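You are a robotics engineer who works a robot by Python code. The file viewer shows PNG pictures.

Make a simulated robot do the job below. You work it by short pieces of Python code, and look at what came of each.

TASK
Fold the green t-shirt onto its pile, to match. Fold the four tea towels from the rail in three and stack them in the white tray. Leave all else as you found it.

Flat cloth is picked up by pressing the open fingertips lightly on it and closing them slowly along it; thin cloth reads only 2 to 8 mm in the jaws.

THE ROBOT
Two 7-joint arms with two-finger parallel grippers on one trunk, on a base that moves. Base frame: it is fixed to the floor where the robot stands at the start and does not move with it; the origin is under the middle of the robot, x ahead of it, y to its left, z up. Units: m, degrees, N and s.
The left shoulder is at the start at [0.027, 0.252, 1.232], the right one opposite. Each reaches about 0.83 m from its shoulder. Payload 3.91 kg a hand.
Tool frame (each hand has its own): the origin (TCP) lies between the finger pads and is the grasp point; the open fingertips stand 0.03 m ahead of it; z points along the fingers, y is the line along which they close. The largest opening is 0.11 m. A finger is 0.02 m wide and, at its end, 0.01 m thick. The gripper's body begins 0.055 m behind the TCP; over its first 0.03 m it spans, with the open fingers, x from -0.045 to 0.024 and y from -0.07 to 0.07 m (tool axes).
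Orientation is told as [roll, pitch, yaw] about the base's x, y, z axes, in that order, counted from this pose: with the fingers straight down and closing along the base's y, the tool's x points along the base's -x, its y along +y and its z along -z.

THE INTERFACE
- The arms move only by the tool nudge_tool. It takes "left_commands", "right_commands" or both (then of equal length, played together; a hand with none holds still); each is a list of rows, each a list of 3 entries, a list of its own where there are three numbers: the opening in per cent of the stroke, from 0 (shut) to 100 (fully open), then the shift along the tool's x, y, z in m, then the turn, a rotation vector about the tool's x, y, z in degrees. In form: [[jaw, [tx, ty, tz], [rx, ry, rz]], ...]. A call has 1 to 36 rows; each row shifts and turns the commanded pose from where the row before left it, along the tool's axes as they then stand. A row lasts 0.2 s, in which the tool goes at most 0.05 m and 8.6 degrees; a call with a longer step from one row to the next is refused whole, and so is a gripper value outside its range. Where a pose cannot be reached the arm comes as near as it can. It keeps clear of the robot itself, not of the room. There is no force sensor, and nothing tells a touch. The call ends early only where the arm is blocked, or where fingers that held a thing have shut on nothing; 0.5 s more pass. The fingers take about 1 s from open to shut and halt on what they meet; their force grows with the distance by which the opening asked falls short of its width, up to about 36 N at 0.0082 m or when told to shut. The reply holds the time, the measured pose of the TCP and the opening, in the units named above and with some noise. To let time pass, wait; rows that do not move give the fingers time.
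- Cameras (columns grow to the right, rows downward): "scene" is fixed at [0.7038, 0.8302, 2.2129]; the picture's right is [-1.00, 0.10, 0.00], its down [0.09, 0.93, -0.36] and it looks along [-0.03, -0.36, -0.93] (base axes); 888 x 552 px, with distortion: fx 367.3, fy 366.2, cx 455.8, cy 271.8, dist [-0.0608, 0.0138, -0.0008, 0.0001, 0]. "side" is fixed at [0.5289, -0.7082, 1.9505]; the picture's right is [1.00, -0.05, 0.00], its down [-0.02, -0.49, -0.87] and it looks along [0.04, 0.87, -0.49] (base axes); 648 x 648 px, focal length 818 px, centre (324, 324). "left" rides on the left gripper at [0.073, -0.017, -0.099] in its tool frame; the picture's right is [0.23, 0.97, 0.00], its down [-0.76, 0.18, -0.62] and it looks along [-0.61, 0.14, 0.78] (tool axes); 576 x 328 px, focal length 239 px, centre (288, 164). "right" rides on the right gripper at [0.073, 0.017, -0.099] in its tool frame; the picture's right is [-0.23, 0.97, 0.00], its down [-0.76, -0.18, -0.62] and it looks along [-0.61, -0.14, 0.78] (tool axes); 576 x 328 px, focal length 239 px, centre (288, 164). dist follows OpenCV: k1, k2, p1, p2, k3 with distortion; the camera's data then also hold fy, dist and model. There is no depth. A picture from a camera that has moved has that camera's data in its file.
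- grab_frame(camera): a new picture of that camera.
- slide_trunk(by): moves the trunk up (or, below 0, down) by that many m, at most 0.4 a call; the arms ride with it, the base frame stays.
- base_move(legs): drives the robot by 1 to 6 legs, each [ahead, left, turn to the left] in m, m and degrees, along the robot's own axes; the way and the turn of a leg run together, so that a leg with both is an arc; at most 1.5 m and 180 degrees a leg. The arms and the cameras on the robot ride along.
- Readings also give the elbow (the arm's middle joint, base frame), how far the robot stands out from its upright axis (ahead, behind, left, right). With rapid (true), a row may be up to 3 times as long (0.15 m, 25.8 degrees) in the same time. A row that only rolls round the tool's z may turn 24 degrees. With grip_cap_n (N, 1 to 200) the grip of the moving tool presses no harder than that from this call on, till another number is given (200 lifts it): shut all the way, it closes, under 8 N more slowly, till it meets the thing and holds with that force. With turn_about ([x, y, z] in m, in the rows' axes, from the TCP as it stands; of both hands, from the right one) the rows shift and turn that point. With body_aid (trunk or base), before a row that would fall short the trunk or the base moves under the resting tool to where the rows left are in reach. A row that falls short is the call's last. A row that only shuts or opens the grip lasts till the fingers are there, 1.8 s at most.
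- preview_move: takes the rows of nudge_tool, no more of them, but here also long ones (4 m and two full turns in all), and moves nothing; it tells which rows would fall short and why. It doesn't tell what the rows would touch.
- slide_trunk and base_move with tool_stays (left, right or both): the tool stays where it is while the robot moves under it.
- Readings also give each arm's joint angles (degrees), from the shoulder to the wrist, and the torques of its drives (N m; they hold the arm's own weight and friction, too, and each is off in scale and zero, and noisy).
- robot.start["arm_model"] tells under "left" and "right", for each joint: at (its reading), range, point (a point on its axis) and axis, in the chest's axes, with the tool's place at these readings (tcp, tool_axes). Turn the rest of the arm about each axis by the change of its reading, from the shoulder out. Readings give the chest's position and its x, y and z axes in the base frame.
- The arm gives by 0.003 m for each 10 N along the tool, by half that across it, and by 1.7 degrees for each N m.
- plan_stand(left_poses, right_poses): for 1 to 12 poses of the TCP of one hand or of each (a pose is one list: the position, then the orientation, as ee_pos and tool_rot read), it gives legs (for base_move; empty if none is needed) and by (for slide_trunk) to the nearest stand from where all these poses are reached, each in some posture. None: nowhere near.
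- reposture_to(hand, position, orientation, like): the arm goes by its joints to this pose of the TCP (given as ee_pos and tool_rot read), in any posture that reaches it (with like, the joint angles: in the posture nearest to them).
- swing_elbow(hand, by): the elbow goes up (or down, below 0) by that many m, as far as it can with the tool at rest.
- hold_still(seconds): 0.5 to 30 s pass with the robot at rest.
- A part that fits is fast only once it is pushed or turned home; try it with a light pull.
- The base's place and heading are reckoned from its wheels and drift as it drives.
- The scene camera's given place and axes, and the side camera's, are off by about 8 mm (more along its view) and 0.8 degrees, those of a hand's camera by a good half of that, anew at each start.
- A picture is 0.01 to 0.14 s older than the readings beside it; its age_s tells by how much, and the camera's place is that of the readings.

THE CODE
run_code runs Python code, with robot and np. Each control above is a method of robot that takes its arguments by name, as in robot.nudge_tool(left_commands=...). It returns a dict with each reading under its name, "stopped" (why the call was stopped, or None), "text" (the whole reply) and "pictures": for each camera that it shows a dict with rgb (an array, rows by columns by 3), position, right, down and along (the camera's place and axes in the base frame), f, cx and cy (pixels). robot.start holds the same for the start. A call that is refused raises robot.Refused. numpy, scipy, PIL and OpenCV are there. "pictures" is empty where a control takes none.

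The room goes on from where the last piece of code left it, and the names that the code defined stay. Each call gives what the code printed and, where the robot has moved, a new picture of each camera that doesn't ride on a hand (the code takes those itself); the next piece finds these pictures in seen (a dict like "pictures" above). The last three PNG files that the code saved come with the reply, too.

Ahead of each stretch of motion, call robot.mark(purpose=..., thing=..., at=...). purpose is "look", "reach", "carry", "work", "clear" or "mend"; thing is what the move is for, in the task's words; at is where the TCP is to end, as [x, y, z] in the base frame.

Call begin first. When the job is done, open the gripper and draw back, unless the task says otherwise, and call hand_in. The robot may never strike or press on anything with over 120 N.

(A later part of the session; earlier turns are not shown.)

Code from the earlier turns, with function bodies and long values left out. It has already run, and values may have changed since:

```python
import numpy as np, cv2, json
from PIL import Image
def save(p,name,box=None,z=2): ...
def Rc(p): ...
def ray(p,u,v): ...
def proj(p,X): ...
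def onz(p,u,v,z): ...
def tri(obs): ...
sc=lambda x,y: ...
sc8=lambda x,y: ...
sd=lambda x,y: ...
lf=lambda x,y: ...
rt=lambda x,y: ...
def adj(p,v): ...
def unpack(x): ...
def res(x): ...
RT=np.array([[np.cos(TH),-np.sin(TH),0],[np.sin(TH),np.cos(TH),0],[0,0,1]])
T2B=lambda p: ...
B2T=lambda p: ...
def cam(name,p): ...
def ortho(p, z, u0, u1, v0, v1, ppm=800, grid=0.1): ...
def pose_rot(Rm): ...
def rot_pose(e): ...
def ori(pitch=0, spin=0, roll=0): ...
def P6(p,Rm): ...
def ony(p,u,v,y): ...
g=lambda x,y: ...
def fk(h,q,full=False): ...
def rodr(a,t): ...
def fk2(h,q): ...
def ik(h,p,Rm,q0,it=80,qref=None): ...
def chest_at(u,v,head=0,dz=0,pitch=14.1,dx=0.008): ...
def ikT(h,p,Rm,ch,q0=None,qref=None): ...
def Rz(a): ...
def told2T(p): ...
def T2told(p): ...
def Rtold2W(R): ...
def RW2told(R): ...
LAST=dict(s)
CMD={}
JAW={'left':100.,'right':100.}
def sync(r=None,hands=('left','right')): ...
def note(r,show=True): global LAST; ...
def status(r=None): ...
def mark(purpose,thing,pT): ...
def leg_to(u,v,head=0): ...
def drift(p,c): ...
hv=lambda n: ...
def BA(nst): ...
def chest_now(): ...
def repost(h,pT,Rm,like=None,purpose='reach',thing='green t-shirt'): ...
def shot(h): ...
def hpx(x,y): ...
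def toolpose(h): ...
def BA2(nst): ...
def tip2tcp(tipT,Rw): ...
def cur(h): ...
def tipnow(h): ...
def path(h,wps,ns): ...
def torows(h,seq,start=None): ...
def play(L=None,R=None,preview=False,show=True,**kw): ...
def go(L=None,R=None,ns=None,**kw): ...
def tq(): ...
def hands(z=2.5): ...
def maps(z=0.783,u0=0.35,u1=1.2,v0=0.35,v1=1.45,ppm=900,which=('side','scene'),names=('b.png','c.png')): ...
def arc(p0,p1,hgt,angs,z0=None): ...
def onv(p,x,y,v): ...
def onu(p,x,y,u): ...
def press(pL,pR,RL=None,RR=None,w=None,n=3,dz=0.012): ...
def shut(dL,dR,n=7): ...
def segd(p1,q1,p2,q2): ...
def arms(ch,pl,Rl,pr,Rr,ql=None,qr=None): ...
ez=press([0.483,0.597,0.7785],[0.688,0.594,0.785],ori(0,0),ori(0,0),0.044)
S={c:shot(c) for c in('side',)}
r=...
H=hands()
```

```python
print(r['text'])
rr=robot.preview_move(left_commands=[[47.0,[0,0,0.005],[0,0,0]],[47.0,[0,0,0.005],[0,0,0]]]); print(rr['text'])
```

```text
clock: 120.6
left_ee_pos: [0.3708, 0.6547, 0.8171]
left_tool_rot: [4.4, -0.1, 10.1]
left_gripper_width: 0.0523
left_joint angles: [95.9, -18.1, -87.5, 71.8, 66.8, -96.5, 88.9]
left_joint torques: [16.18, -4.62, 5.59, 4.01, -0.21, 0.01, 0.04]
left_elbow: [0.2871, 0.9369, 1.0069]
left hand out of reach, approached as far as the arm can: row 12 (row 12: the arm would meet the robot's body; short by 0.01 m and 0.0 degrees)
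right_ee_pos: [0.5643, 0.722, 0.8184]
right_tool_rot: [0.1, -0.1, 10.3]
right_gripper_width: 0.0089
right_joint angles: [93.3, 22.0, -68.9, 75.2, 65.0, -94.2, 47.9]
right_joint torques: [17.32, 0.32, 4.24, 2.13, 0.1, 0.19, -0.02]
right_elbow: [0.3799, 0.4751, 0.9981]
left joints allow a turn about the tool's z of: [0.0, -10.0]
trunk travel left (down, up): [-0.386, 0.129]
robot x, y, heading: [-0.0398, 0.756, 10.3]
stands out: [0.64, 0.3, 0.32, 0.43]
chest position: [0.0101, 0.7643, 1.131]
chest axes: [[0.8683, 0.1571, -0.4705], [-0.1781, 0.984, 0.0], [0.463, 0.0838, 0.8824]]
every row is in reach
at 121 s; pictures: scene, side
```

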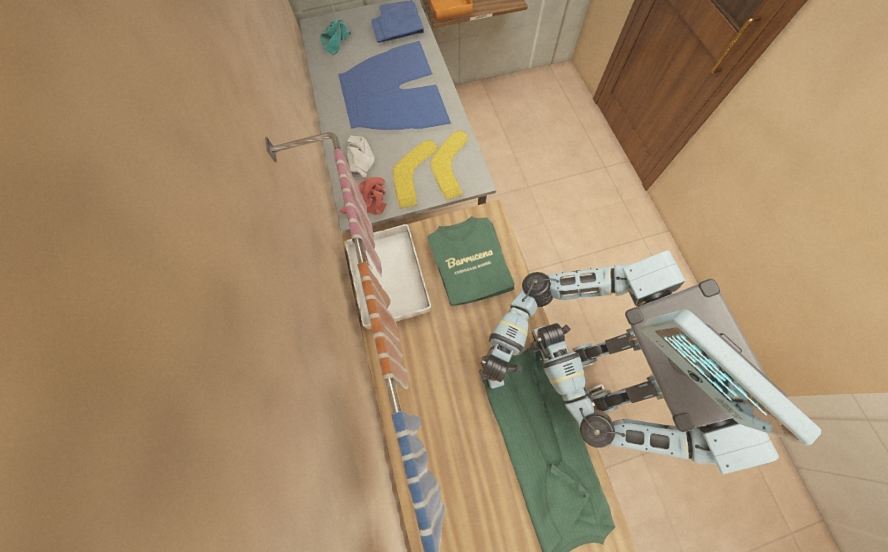

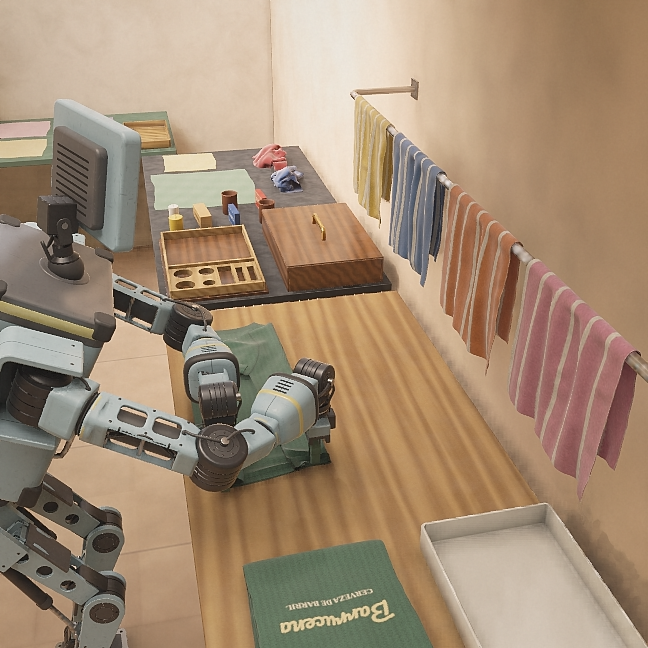

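```python
def play(L=None,R=None,preview=False,show=True,**kw):
    seqs={h:q for h,q in(('left',L),('right',R)) if q is not None}
    rp={h:torows(h,q) for h,q in seqs.items()}; n=len(list(seqs.values())[0])
    mt=max(np.linalg.norm(r[1]) for h in rp for r in rp[h][0]); mr=max(np.linalg.norm(r[2]) for h in rp for r in rp[h][0])
    if preview:
        r=robot.preview_move(**{h+'_commands':rp[h][0][:36] for h in rp}); print('rows',n,'max step',round(mt,4),round(mr,1),r['text']); return r
    assert mt<=0.05 and mr<=8.6,(mt,mr)
    for i in range(0,n,36):
        r=robot.nudge_tool(**{h+'_commands':rp[h][0][i:i+36] for h in rp},**kw); note(r,False)
        k=min(i+36,n)-1
        for h in rp: CMD[h]=rp[h][1][k]; JAW[h]=rp[h][0][k][0]
        if r['stopped'] or 'out of reach' in r['text']:
            print([l for l in r['text'].split('\n') if 'reach' in l or 'stop' in l.lower()]); status(r); sync(r,list(rp)); raise RuntimeError('short')
    if show: status(r)
    return r
def safe(L=None,R=None,ns=None,**kw):
    r=go(L,R,ns,preview=True)
    if 'every row' not in r['text']: raise RuntimeError('not in reach')
    return go(L,R,ns,**kw)
sync(r,['left'])
Image.fromarray(ortho(H['left'],0.780,0.42,0.58,0.52,0.68,5000,0.02)).save('b.png')
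r=safe([([0.487,0.586,0.7762],ori(0,0,4),0.052)],None,[2]); tq()
H=hands()
```

```text
rows 2 max step 0.0059 0.2 every row is in reach
l T [0.4864 0.5833 0.8081] err [-0.5 -0.7  2. ] w 0.0521 q [95, -17, -88, 72, 66, -96, 89] elb [0.45 0.88 1.  ]
r T [0.6878 0.6118 0.8184] err [-0.2 -0.3  3.4] w 0.0089 q [93, 22, -69, 75, 65, -94, 48] elb [0.46 0.4  1.  ]
base T [0.099 0.753] head 0.1 chest [0.15  0.752 1.131] pitch 28.0 t 121.4
l tip [0.4864 0.5853 0.7782] tq [14.56, -3.68, 3.38, 2.94, 0.01, -0.23, 0.06]
r tip [0.6878 0.6118 0.7884] tq [16.74, -0.47, 4.32, 1.96, 0.05, 0.15, 0.0]
at 122 s; pictures: scene, side, b.png, a.png
```

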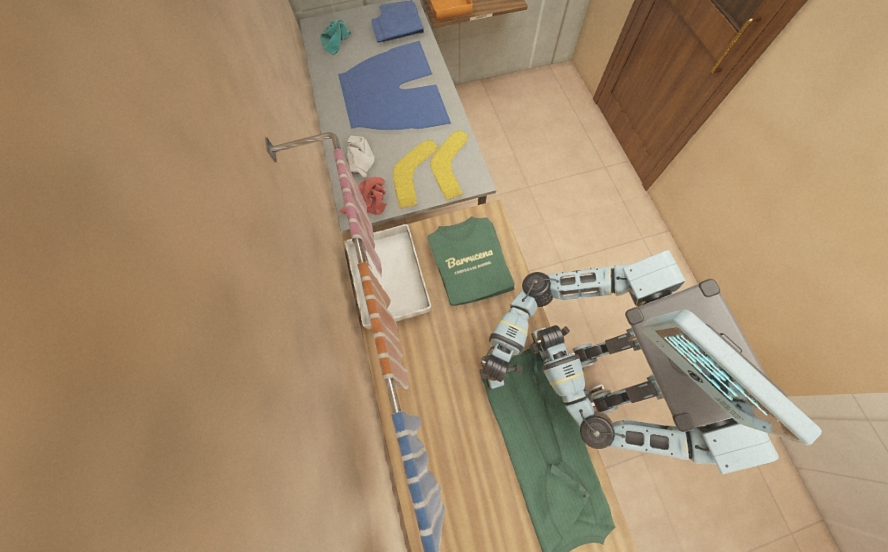

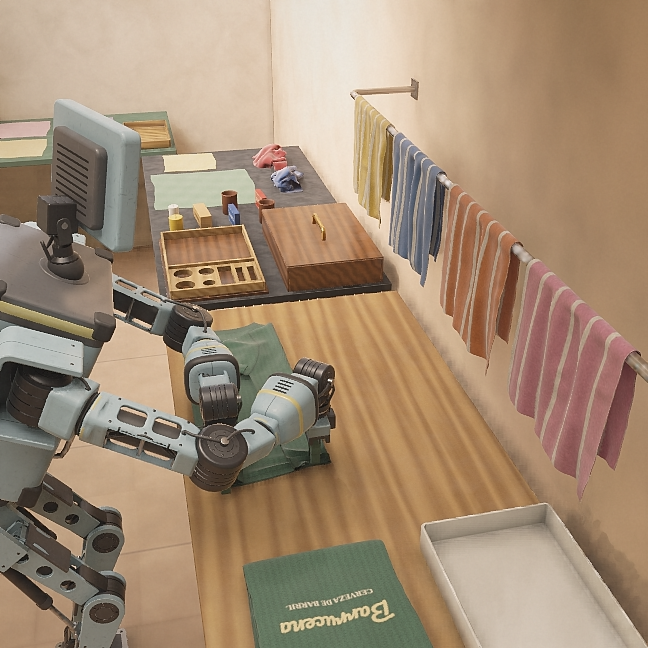

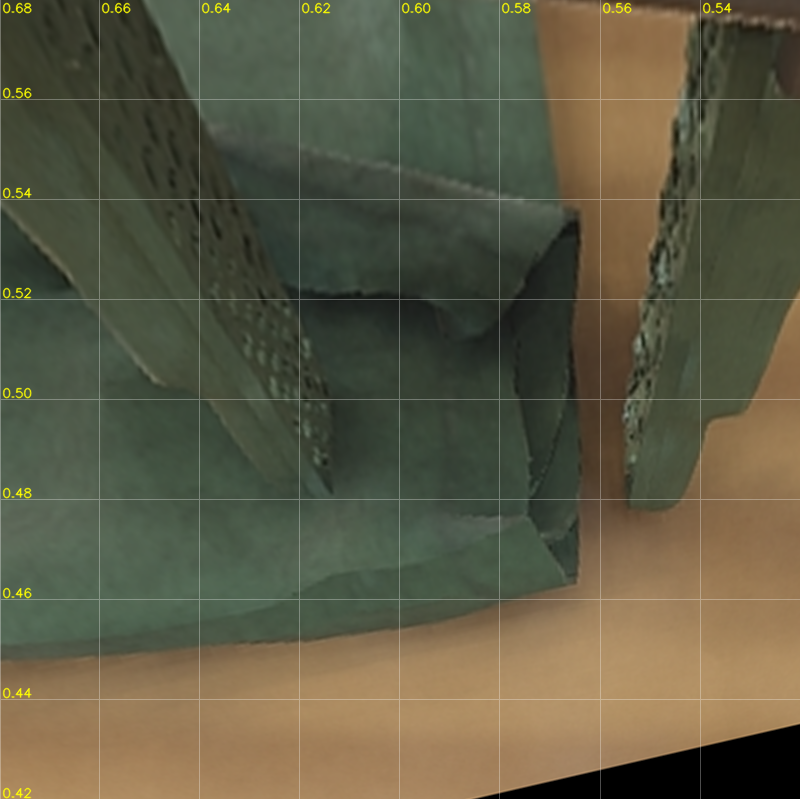

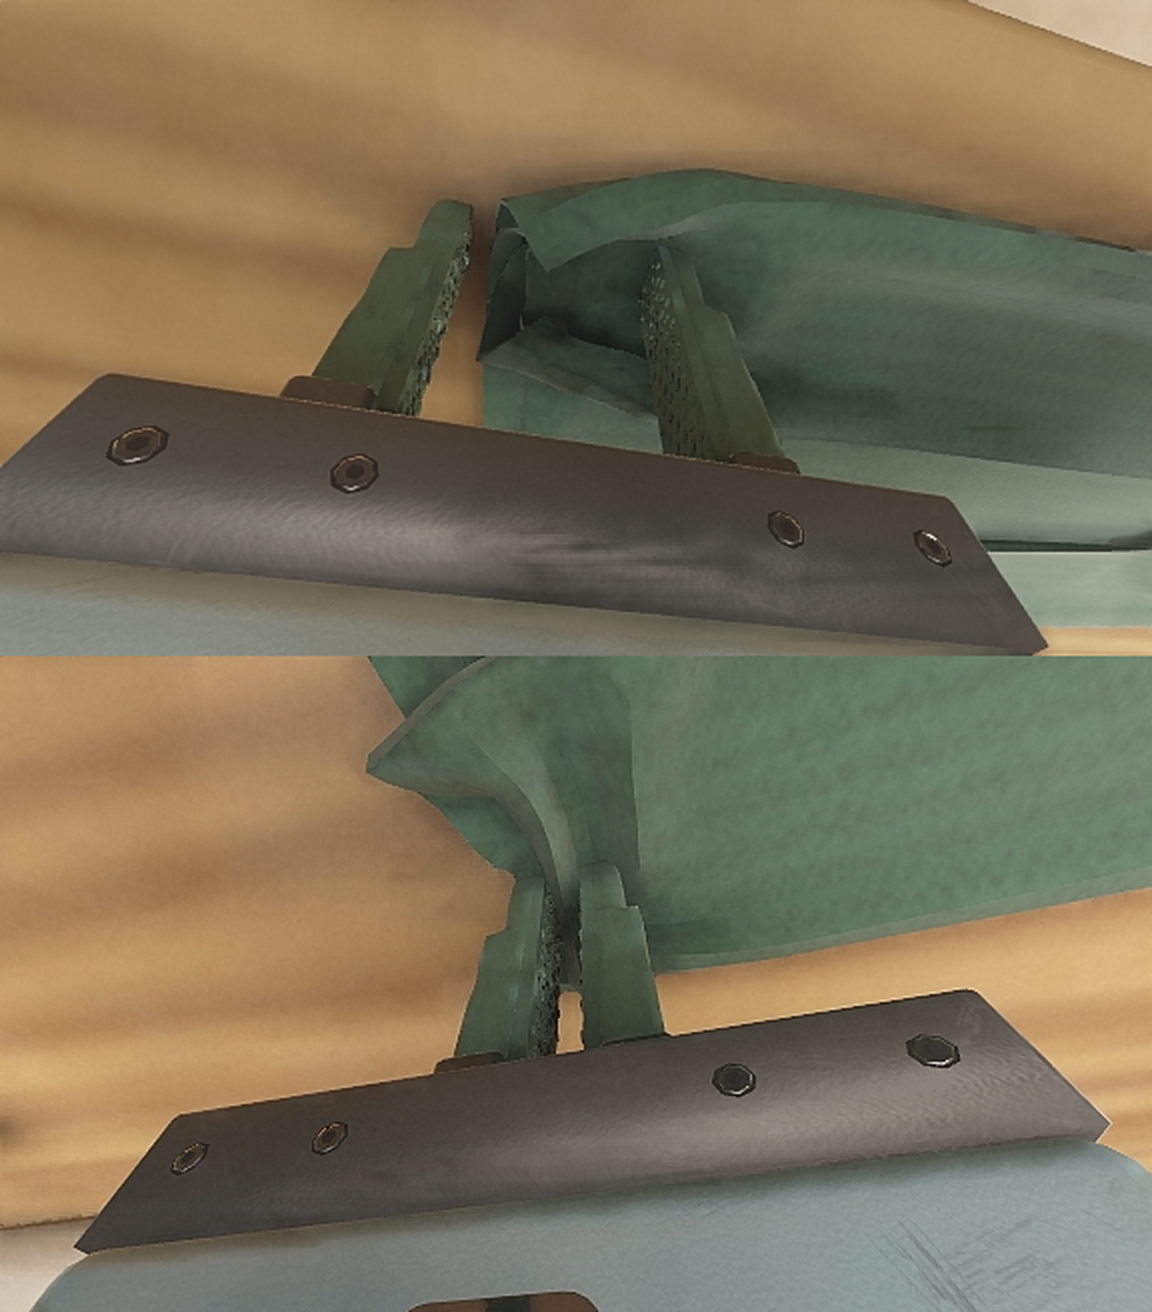

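```python
r=safe([([0.487,0.608,0.7755],ori(0,0,7),0.0),(None,None,0.0)],None,[8,2]); tq()
H=hands()
```

```text
rows 10 max step 0.0045 0.4 every row is in reach
l T [0.4866 0.603  0.8092] err [-0.1 -1.4  3.9] w 0.0086 q [95, -15, -88, 75, 67, -98, 89] elb [0.46 0.89 1.  ]
r T [0.6877 0.6119 0.8184] err [-0.3 -0.2  3.4] w 0.0089 q [93, 22, -69, 75, 65, -94, 48] elb [0.46 0.4  1.  ]
base T [0.099 0.753] head 0.1 chest [0.15  0.752 1.131] pitch 28.0 t 123.6
l tip [0.4865 0.6064 0.7794] tq [13.86, -1.85, 2.96, 2.08, -0.02, -0.37, -0.03]
r tip [0.6878 0.6119 0.7884] tq [16.88, -0.29, 4.1, 1.76, 0.16, 0.14, -0.03]
at 124 s; pictures: scene, side, a.png
```

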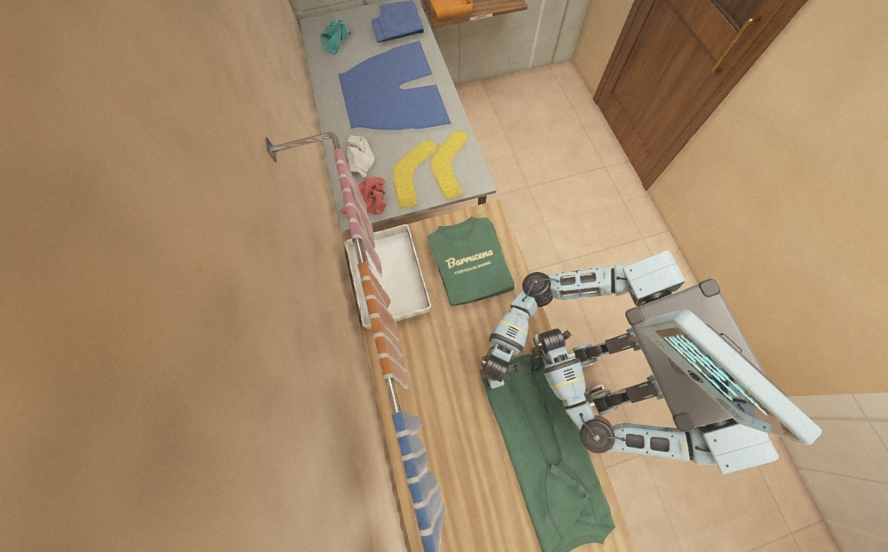

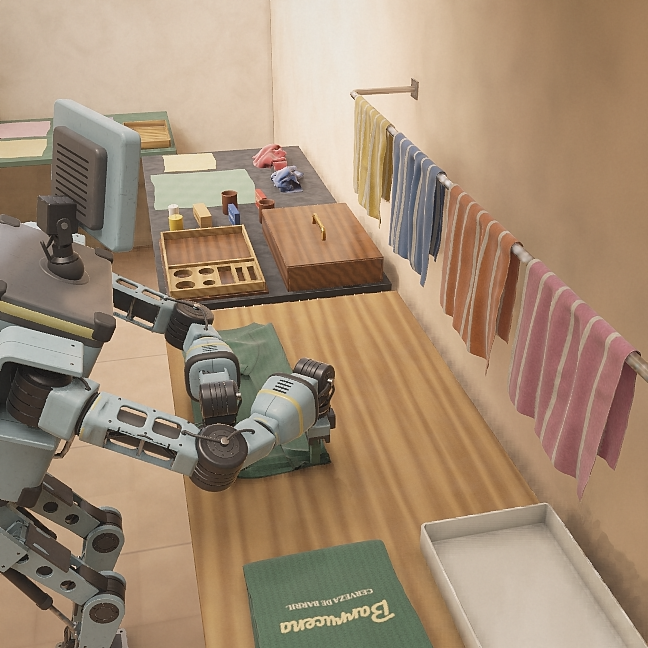

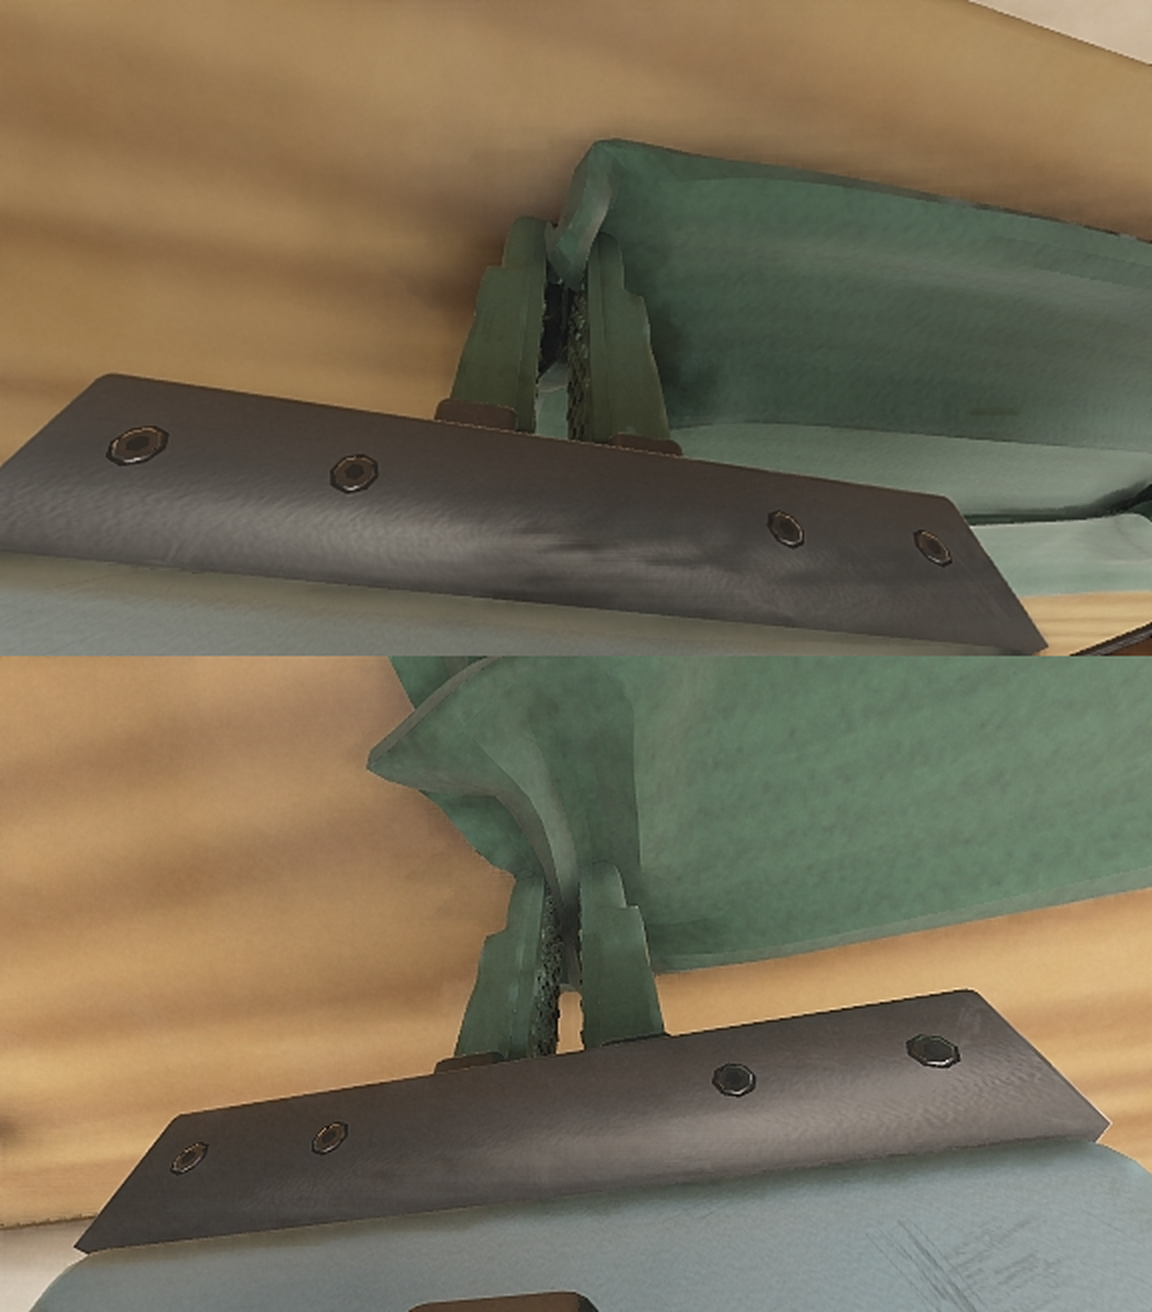

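```python
mark('work','green t-shirt',[0.475,1.157,0.84])
L=[([0.486,0.618,0.83],ori(0,0,4),None),([0.483,0.68,0.91],ori(0,0,0),None)]
R=[([0.687,0.622,0.837],None,None),([0.684,0.682,0.916],None,None)]
r=safe(L,R,[3,4])
r=robot.base_move(legs=[leg_to(0.095,1.10)]); note(r,False); sync(r); status(r)
H=hands(); S=maps(0.788,0.38,0.85,0.5,1.35,1400)
```

```text
rows 7 max step 0.0302 1.0 every row is in reach
l T [0.4829 0.6808 0.9394] err [-0.2  0.8 -0.6] w 0.0072 q [111, 2, -82, 102, 84, -99, 99] elb [0.5  0.99 1.08]
r T [0.684  0.6822 0.946 ] err [-0.1  0.2  0. ] w 0.0086 q [108, 14, -70, 74, 75, -104, 56] elb [0.49 0.45 1.07]
base T [0.099 0.753] head 0.1 chest [0.151 0.752 1.13 ] pitch 28.1 t 125.5
l T [0.4811 1.0179 0.9392] err [0. 0. 0.] w 0.0072 q [111, 2, -82, 102, 84, -99, 99] elb [0.5  1.32 1.08]
r T [0.6823 1.0175 0.946 ] err [0. 0. 0.] w 0.0086 q [108, 14, -70, 74, 75, -104, 56] elb [0.49 0.78 1.07]
base T [0.1   1.091] head -0.7 chest [0.149 1.094 1.131] pitch 28.1 t 129.1
at 130 s; pictures: scene, side, a.png, b.png, c.png
```

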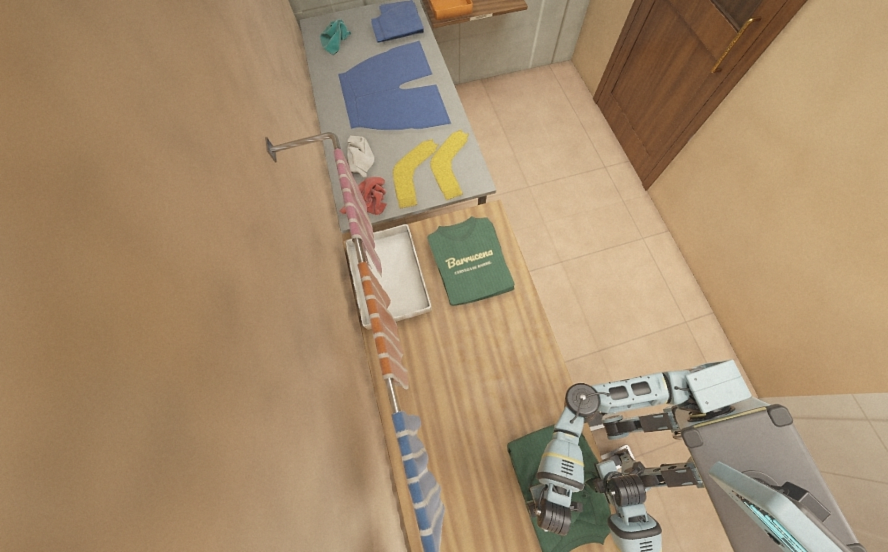

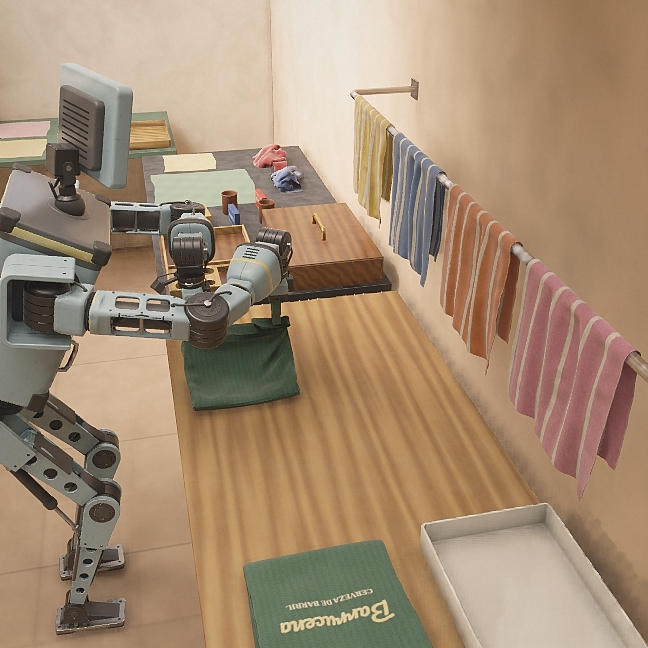

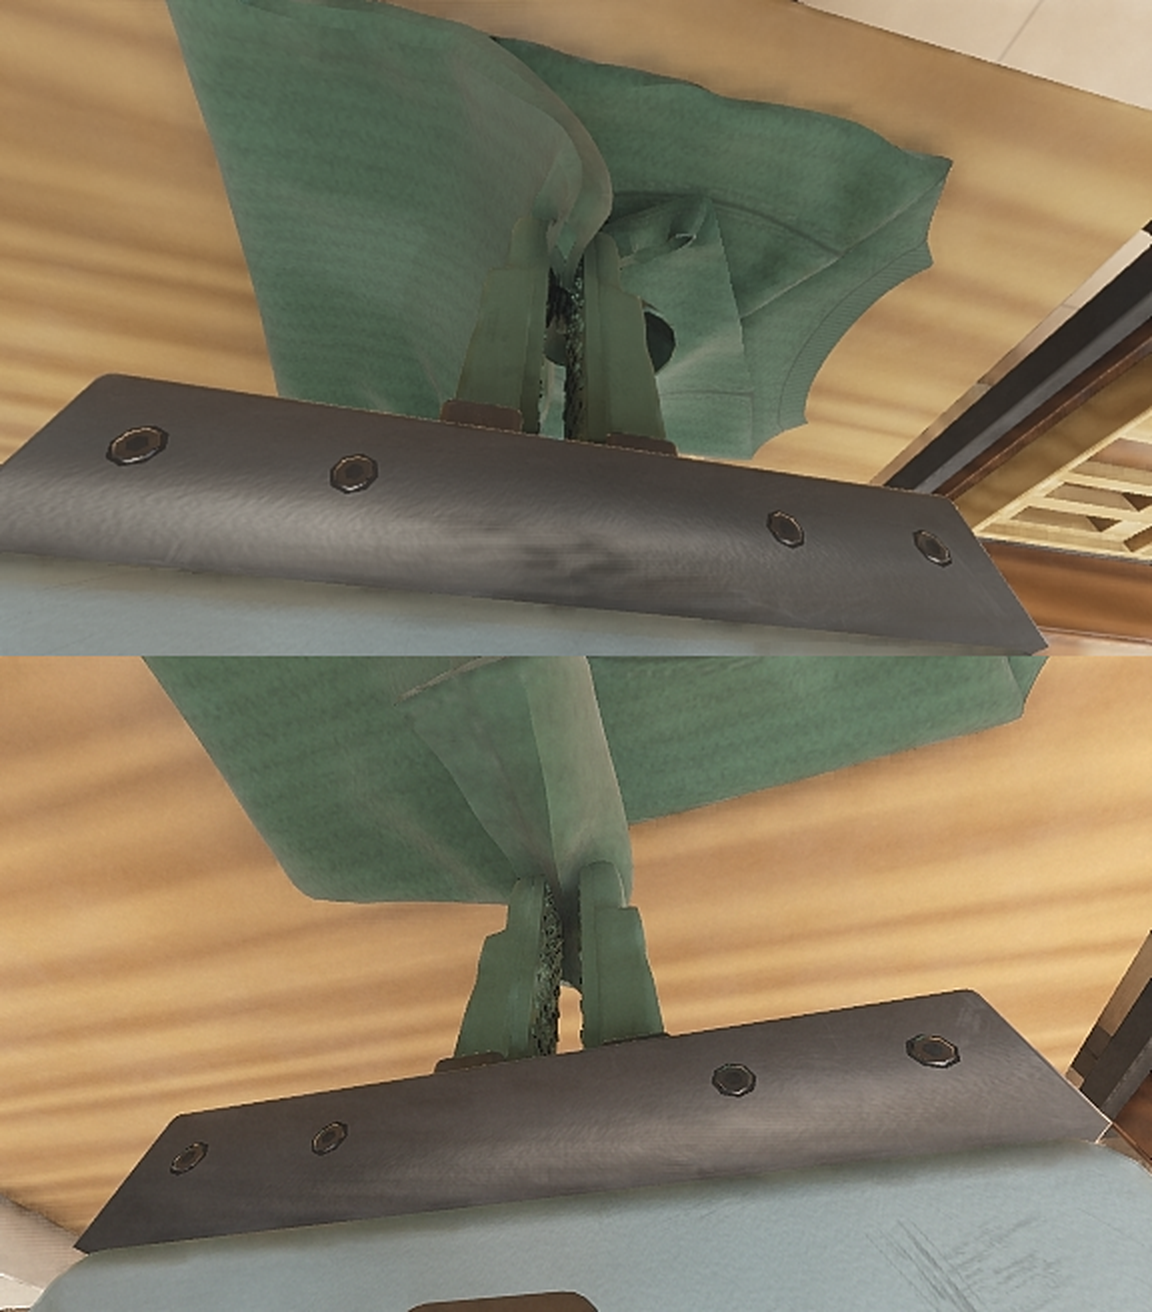

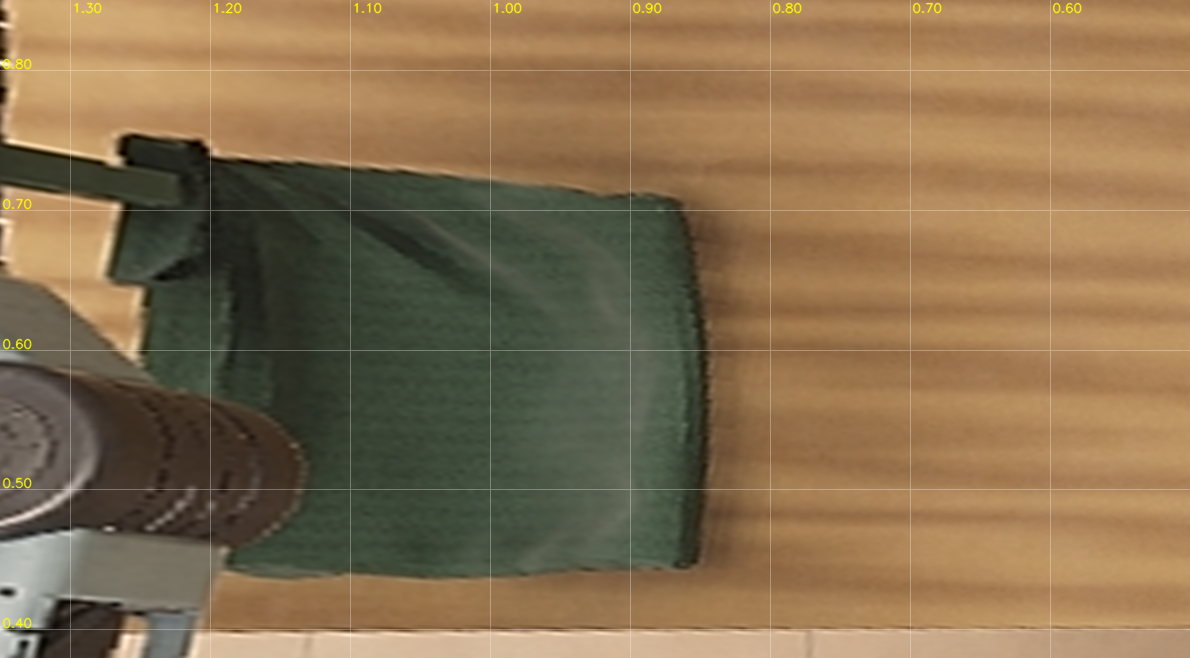

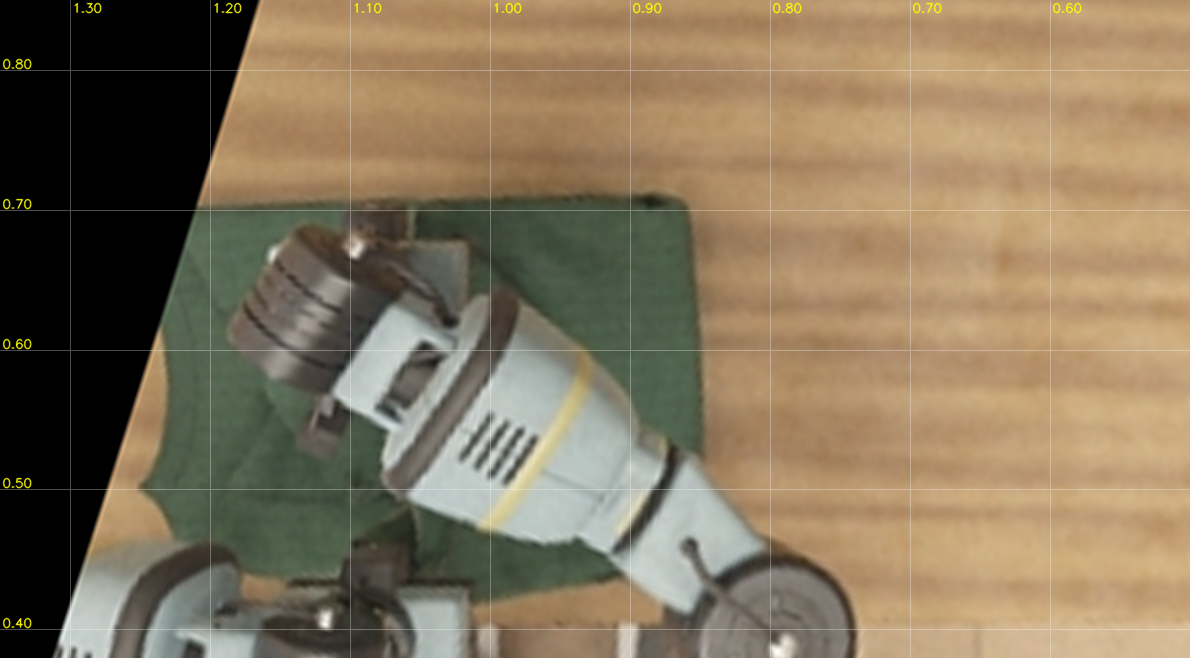

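```python
L=[([0.477,1.10,0.872],None,None),([0.474,1.148,0.812],ori(0,0,-3),None)]
R=[([0.678,1.10,0.878],None,None),([0.675,1.148,0.815],ori(0,0,-3),None)]
r=safe(L,R,[4,5])
H=hands(); S=maps(0.792,0.38,0.85,0.7,1.35,1600)
```

```text
rows 9 max step 0.0262 0.6 every row is in reach
l T [0.4738 1.1482 0.8414] err [ 0.  -1.4 -0.6] w 0.0072 q [100, 27, -88, 121, 73, -90, 94] elb [0.47 1.47 1.02]
r T [0.6746 1.1487 0.8448] err [-0.2 -1.  -0.2] w 0.0089 q [102, -10, -76, 49, 66, -94, 56] elb [0.48 0.92 1.04]
base T [0.1   1.091] head -0.7 chest [0.149 1.092 1.131] pitch 28.1 t 131.8
at 132 s; pictures: scene, side, a.png, b.png, c.png
```

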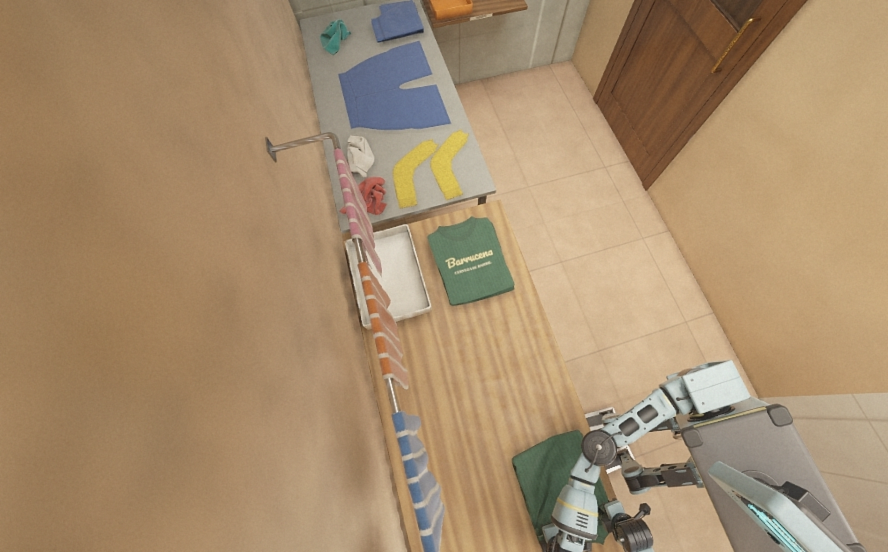

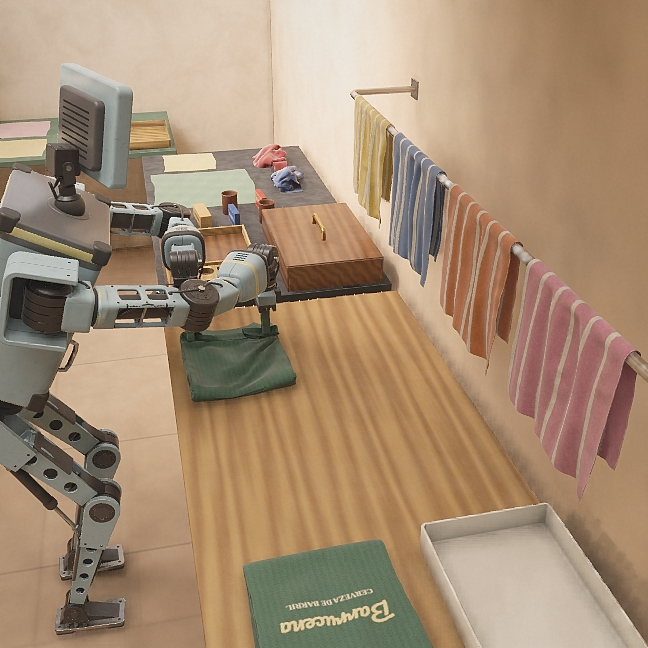

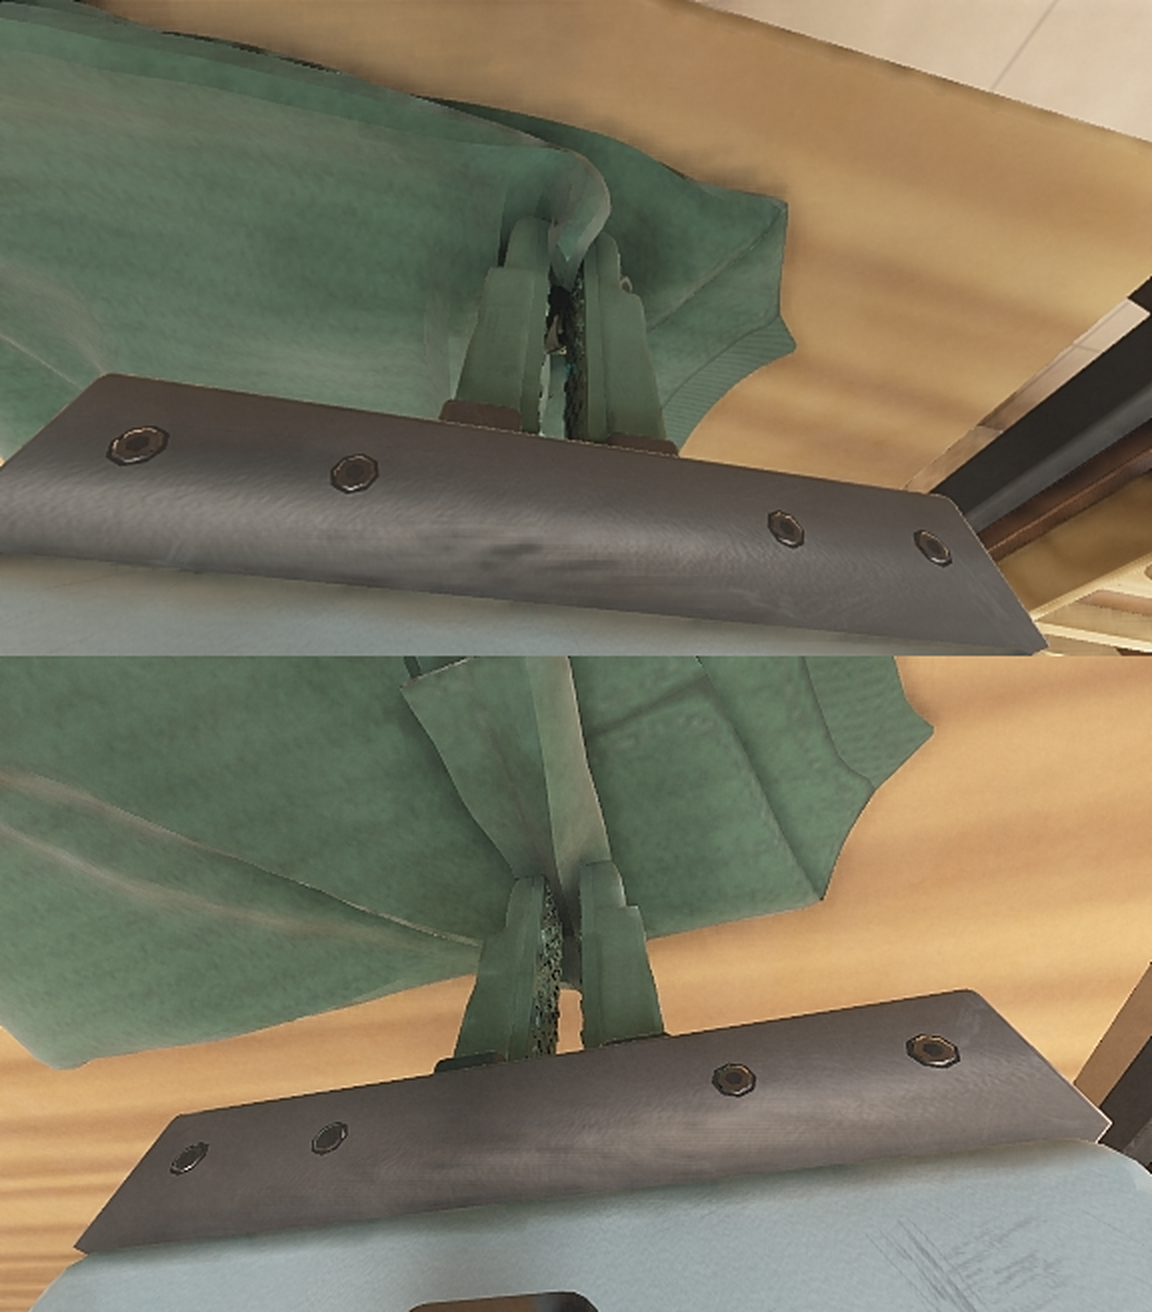

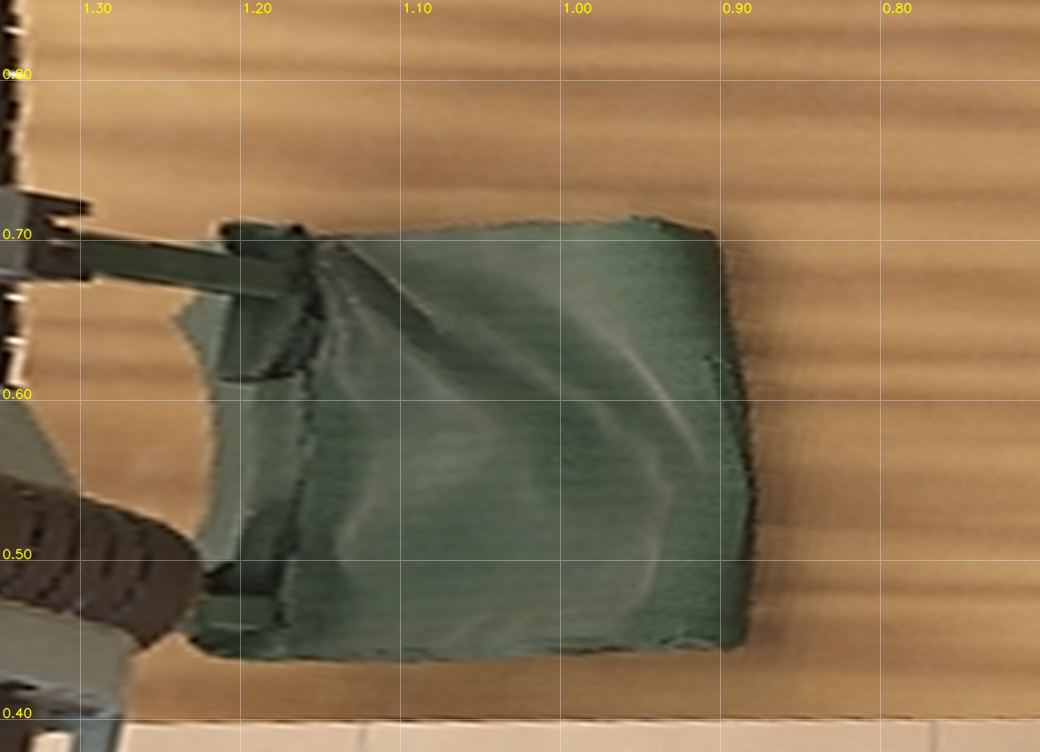

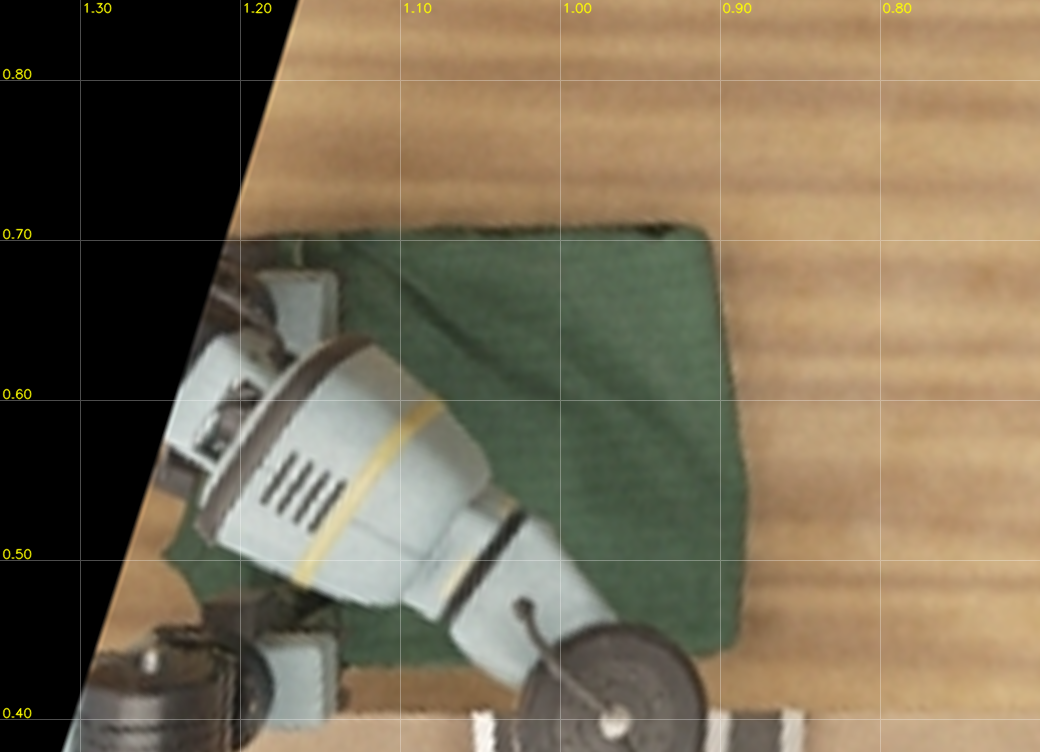

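```python
L=[([0.472,1.168,0.811],ori(0,0,0),0.0),([0.472,1.148,0.808],ori(0,0,3),0.046),([0.472,1.225,0.806],ori(0,0,10),0.03),([0.472,1.23,0.86],ori(0,0,8),0.035)]
R=[([0.675,1.148,0.815],ori(0,0,0),0.0),([0.675,1.128,0.811],ori(0,0,3),0.046),([0.672,1.215,0.810],ori(0,0,12),0.03),([0.672,1.215,0.865],ori(0,0,12),0.035)]
r=safe(L,R,[2,4,6,2])
H=hands(); S=maps(0.792,0.38,0.85,0.7,1.35,1600)
```

```text
rows 14 max step 0.0361 1.5 every row is in reach
l T [0.4713 1.2241 0.8899] err [-0.4 -1.8  0.2] w 0.0348 q [108, 35, -88, 127, 82, -100, 93] elb [0.46 1.51 1.07]
r T [0.6715 1.2076 0.8948] err [-0.3 -1.3  0.5] w 0.0353 q [103, -11, -69, 50, 70, -88, 56] elb [0.48 0.93 1.05]
base T [0.1   1.091] head -0.7 chest [0.149 1.092 1.13 ] pitch 28.2 t 135.5
at 136 s; pictures: scene, side, a.png, b.png, c.png
```

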